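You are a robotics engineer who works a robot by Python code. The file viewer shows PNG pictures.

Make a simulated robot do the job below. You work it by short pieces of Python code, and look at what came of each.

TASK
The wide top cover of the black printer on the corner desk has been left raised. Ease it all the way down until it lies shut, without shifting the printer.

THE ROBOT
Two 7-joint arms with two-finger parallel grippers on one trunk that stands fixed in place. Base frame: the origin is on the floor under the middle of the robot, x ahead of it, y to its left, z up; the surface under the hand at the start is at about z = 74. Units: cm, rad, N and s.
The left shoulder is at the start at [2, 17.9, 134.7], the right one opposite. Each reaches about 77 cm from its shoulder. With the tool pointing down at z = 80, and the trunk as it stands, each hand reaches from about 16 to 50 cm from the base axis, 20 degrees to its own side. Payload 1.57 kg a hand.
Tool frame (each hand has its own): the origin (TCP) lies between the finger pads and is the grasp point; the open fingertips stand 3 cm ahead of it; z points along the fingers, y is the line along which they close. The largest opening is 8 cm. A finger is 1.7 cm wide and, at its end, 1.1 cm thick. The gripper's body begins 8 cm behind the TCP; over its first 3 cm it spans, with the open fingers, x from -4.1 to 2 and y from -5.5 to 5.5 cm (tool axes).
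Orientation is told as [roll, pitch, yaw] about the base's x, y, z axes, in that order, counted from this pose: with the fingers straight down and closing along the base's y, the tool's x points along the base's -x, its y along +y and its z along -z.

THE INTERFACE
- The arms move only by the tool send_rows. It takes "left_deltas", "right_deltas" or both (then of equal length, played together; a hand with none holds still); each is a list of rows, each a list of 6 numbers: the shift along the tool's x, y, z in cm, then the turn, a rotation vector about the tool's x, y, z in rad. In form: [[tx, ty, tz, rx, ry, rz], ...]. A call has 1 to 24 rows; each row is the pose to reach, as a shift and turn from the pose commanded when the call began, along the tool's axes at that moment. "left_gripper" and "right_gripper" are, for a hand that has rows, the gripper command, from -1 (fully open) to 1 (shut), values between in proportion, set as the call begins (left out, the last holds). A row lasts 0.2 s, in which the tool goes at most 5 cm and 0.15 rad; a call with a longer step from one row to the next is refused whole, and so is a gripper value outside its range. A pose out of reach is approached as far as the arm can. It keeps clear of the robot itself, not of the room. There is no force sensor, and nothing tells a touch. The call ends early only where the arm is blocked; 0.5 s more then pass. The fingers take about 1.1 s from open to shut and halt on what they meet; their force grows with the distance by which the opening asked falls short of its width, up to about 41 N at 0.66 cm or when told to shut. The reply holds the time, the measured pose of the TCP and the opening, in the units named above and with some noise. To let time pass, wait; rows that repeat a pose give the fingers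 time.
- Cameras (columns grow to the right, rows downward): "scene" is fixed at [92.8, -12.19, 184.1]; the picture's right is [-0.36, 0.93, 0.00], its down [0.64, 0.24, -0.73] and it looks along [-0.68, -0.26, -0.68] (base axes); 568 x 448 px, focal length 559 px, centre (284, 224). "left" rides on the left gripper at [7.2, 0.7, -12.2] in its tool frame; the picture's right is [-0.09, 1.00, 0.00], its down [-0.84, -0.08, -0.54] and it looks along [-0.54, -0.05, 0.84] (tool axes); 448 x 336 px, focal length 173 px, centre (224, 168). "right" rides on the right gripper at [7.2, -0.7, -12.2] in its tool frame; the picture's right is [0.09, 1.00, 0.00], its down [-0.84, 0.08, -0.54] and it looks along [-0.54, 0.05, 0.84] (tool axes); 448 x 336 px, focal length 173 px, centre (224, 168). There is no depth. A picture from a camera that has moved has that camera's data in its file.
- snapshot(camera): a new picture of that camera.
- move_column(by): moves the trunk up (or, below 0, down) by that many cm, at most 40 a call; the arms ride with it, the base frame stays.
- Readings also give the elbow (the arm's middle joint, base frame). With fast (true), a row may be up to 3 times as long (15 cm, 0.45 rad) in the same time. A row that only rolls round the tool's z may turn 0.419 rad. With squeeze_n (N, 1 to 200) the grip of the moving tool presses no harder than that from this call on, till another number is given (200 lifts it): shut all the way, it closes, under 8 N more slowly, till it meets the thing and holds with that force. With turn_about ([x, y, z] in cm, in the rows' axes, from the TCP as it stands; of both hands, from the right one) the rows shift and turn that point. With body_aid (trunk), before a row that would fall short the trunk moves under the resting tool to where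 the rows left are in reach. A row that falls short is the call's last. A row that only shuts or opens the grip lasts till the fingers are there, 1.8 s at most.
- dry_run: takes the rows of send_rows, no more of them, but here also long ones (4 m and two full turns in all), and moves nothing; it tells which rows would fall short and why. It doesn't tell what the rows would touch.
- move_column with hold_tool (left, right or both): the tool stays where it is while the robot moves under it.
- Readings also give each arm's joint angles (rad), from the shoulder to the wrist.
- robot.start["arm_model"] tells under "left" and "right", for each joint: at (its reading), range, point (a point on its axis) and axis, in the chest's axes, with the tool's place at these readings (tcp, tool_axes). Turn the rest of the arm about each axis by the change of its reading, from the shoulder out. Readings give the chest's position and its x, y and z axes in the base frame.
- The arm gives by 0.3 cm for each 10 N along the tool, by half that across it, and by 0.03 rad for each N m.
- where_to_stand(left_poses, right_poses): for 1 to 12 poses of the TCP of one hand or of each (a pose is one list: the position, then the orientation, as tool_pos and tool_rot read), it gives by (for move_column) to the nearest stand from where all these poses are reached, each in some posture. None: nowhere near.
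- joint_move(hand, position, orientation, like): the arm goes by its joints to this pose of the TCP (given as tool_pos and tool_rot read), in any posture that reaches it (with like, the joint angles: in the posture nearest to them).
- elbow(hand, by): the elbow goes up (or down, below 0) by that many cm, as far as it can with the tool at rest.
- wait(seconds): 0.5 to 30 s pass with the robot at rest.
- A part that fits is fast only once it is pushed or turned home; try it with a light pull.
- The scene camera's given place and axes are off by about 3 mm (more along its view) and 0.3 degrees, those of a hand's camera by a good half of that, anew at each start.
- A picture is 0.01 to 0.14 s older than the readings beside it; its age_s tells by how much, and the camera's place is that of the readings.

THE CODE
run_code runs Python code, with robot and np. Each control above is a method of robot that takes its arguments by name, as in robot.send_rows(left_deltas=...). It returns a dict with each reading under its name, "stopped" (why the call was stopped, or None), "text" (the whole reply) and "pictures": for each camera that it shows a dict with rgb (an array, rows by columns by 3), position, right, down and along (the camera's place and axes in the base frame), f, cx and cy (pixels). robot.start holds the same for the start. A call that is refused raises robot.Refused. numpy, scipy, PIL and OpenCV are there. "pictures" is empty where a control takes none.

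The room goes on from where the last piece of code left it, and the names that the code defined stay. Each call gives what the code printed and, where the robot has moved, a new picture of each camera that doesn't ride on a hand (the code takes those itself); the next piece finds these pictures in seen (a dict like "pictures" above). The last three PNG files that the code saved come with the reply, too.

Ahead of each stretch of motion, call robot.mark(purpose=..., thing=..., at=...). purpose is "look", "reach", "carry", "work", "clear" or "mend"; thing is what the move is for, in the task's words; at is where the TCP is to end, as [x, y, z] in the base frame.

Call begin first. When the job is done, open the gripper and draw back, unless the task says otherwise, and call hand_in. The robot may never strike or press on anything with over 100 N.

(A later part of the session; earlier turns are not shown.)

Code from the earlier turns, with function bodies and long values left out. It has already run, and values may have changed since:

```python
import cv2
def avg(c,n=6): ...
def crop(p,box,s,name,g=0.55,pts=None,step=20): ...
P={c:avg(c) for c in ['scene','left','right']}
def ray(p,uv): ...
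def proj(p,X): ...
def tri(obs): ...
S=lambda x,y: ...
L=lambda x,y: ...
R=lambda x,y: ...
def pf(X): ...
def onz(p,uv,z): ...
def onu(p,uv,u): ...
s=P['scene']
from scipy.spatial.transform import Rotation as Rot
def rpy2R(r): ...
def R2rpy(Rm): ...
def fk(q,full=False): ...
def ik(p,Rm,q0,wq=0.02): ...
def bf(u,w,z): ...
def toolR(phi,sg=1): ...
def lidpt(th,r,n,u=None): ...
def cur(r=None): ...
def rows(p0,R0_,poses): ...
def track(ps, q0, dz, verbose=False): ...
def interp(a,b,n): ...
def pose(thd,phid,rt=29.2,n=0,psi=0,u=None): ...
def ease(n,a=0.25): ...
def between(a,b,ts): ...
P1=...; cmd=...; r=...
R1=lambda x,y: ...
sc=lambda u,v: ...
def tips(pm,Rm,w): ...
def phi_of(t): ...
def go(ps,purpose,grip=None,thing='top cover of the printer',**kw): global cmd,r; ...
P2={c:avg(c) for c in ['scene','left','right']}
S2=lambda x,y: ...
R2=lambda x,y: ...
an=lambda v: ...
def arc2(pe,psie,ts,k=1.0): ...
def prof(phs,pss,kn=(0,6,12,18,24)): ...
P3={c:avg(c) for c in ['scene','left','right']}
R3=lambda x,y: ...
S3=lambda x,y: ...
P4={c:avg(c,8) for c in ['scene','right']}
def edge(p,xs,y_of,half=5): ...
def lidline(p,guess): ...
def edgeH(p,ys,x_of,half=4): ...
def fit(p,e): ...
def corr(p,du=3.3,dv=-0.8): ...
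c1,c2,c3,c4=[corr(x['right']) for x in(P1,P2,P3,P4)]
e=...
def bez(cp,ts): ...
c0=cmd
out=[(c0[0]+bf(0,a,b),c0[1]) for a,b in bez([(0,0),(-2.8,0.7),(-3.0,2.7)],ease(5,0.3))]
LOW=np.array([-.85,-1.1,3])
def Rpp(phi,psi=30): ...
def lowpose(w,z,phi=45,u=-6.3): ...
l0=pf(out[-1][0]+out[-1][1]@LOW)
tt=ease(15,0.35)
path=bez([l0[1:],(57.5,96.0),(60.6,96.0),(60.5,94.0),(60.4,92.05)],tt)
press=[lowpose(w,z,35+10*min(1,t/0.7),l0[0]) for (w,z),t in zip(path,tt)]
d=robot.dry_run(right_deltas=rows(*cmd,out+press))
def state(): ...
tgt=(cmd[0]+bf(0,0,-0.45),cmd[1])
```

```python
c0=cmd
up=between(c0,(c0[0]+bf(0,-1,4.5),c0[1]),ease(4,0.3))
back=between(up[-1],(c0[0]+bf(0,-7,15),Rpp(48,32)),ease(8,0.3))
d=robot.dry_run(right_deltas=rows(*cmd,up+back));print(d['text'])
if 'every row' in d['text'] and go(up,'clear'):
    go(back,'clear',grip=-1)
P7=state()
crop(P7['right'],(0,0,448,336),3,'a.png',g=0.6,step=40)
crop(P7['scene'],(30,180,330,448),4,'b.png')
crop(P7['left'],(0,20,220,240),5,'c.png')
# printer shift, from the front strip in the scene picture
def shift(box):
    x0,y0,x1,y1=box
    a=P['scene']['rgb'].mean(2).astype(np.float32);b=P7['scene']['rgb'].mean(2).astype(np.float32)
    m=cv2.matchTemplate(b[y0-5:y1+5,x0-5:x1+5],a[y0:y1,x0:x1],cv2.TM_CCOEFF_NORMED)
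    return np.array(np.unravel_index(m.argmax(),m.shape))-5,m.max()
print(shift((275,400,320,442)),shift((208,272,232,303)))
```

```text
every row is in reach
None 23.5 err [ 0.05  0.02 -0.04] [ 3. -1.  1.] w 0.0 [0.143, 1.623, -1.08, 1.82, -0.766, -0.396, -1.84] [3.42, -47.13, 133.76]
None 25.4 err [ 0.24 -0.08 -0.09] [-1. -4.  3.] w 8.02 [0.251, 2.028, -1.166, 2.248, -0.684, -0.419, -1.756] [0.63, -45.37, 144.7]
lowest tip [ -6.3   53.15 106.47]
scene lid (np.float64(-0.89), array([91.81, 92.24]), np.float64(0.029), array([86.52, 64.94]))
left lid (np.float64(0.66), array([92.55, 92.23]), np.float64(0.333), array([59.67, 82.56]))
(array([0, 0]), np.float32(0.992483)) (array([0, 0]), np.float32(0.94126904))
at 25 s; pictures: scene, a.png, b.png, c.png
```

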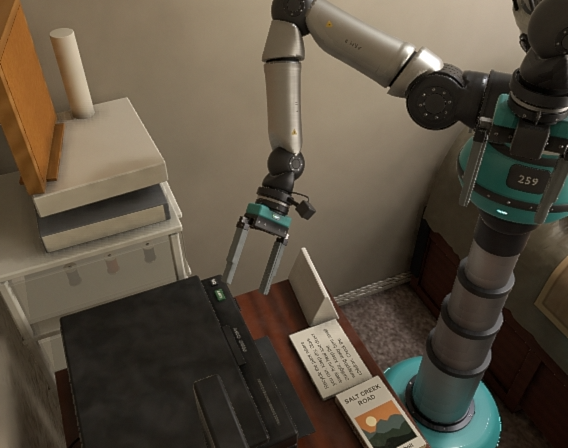

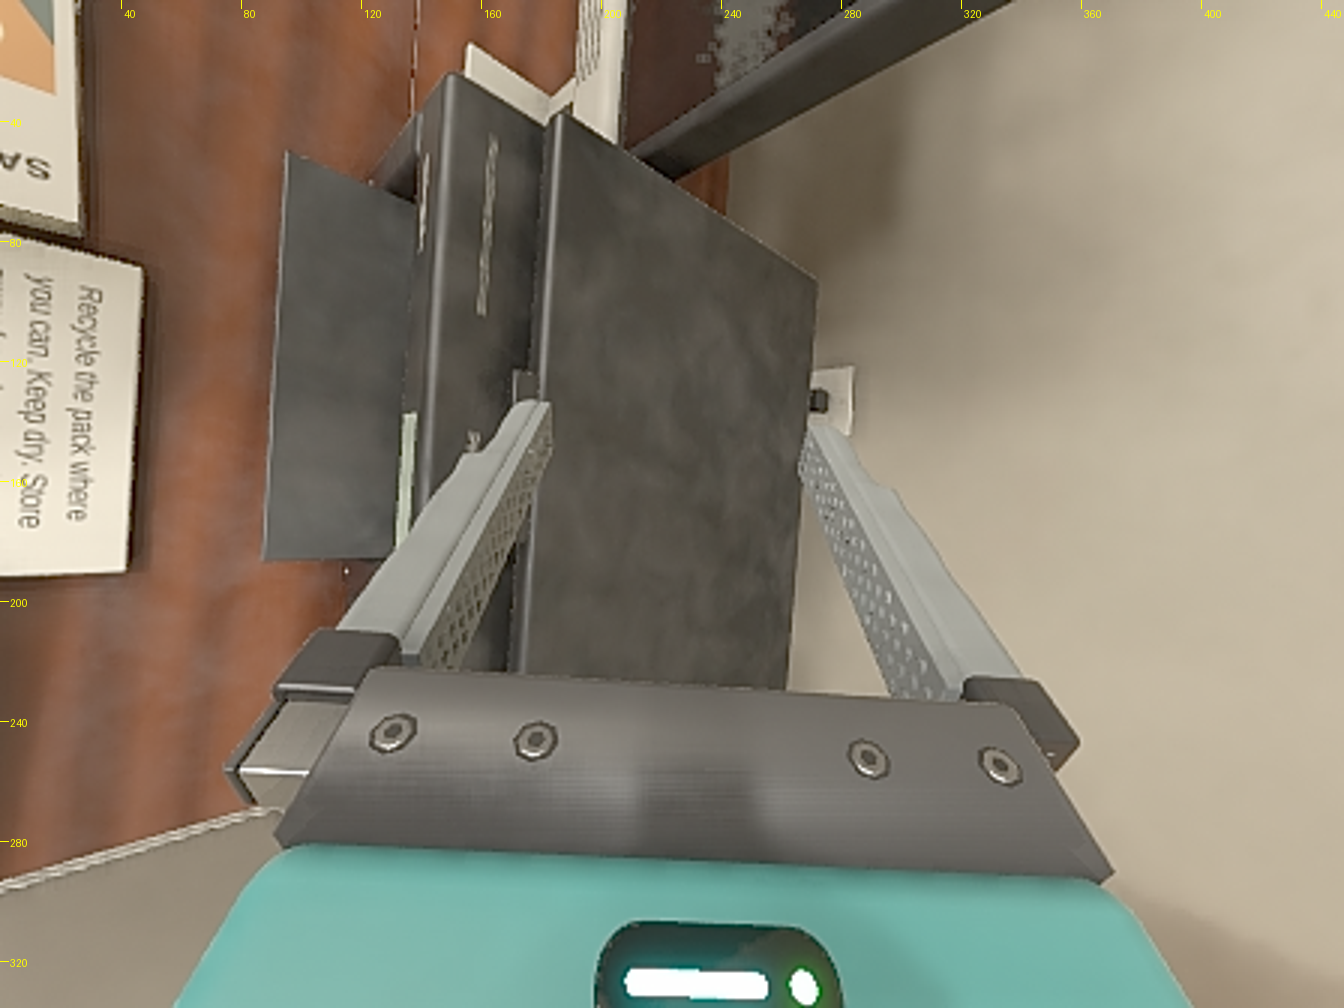

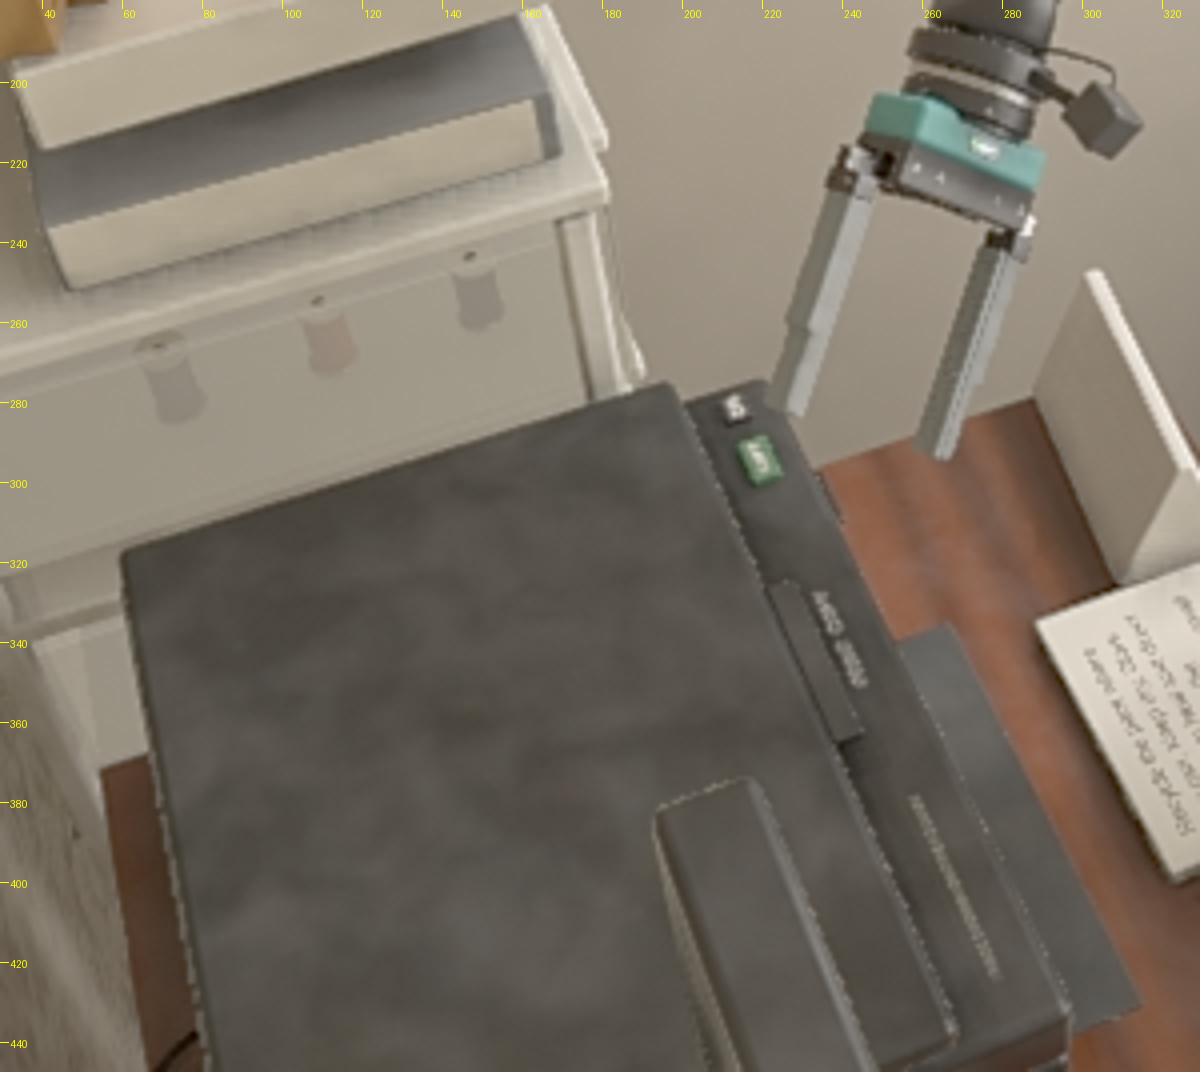

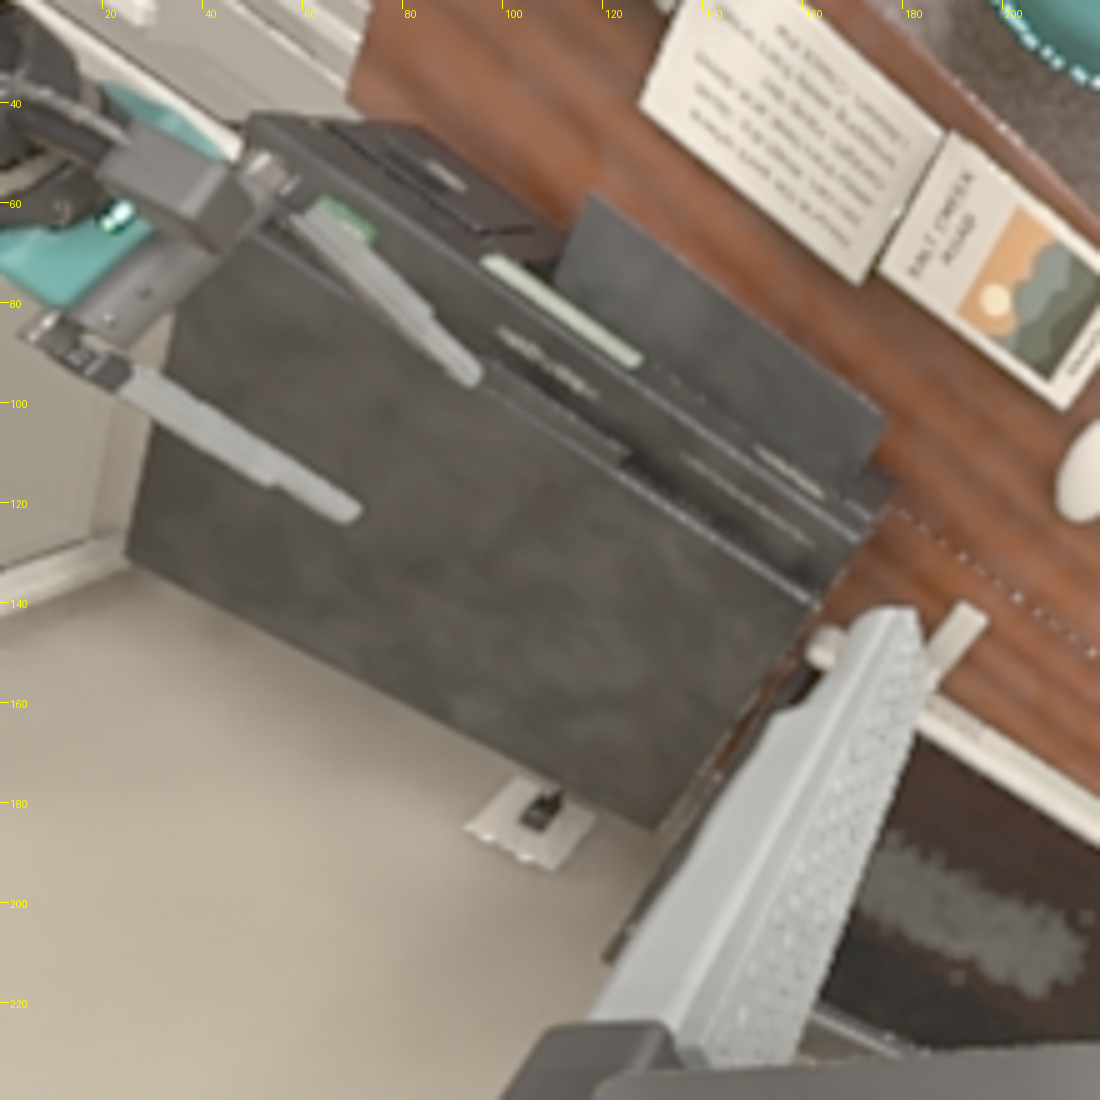

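Request:
hand_in()

```text
Handed in.
```

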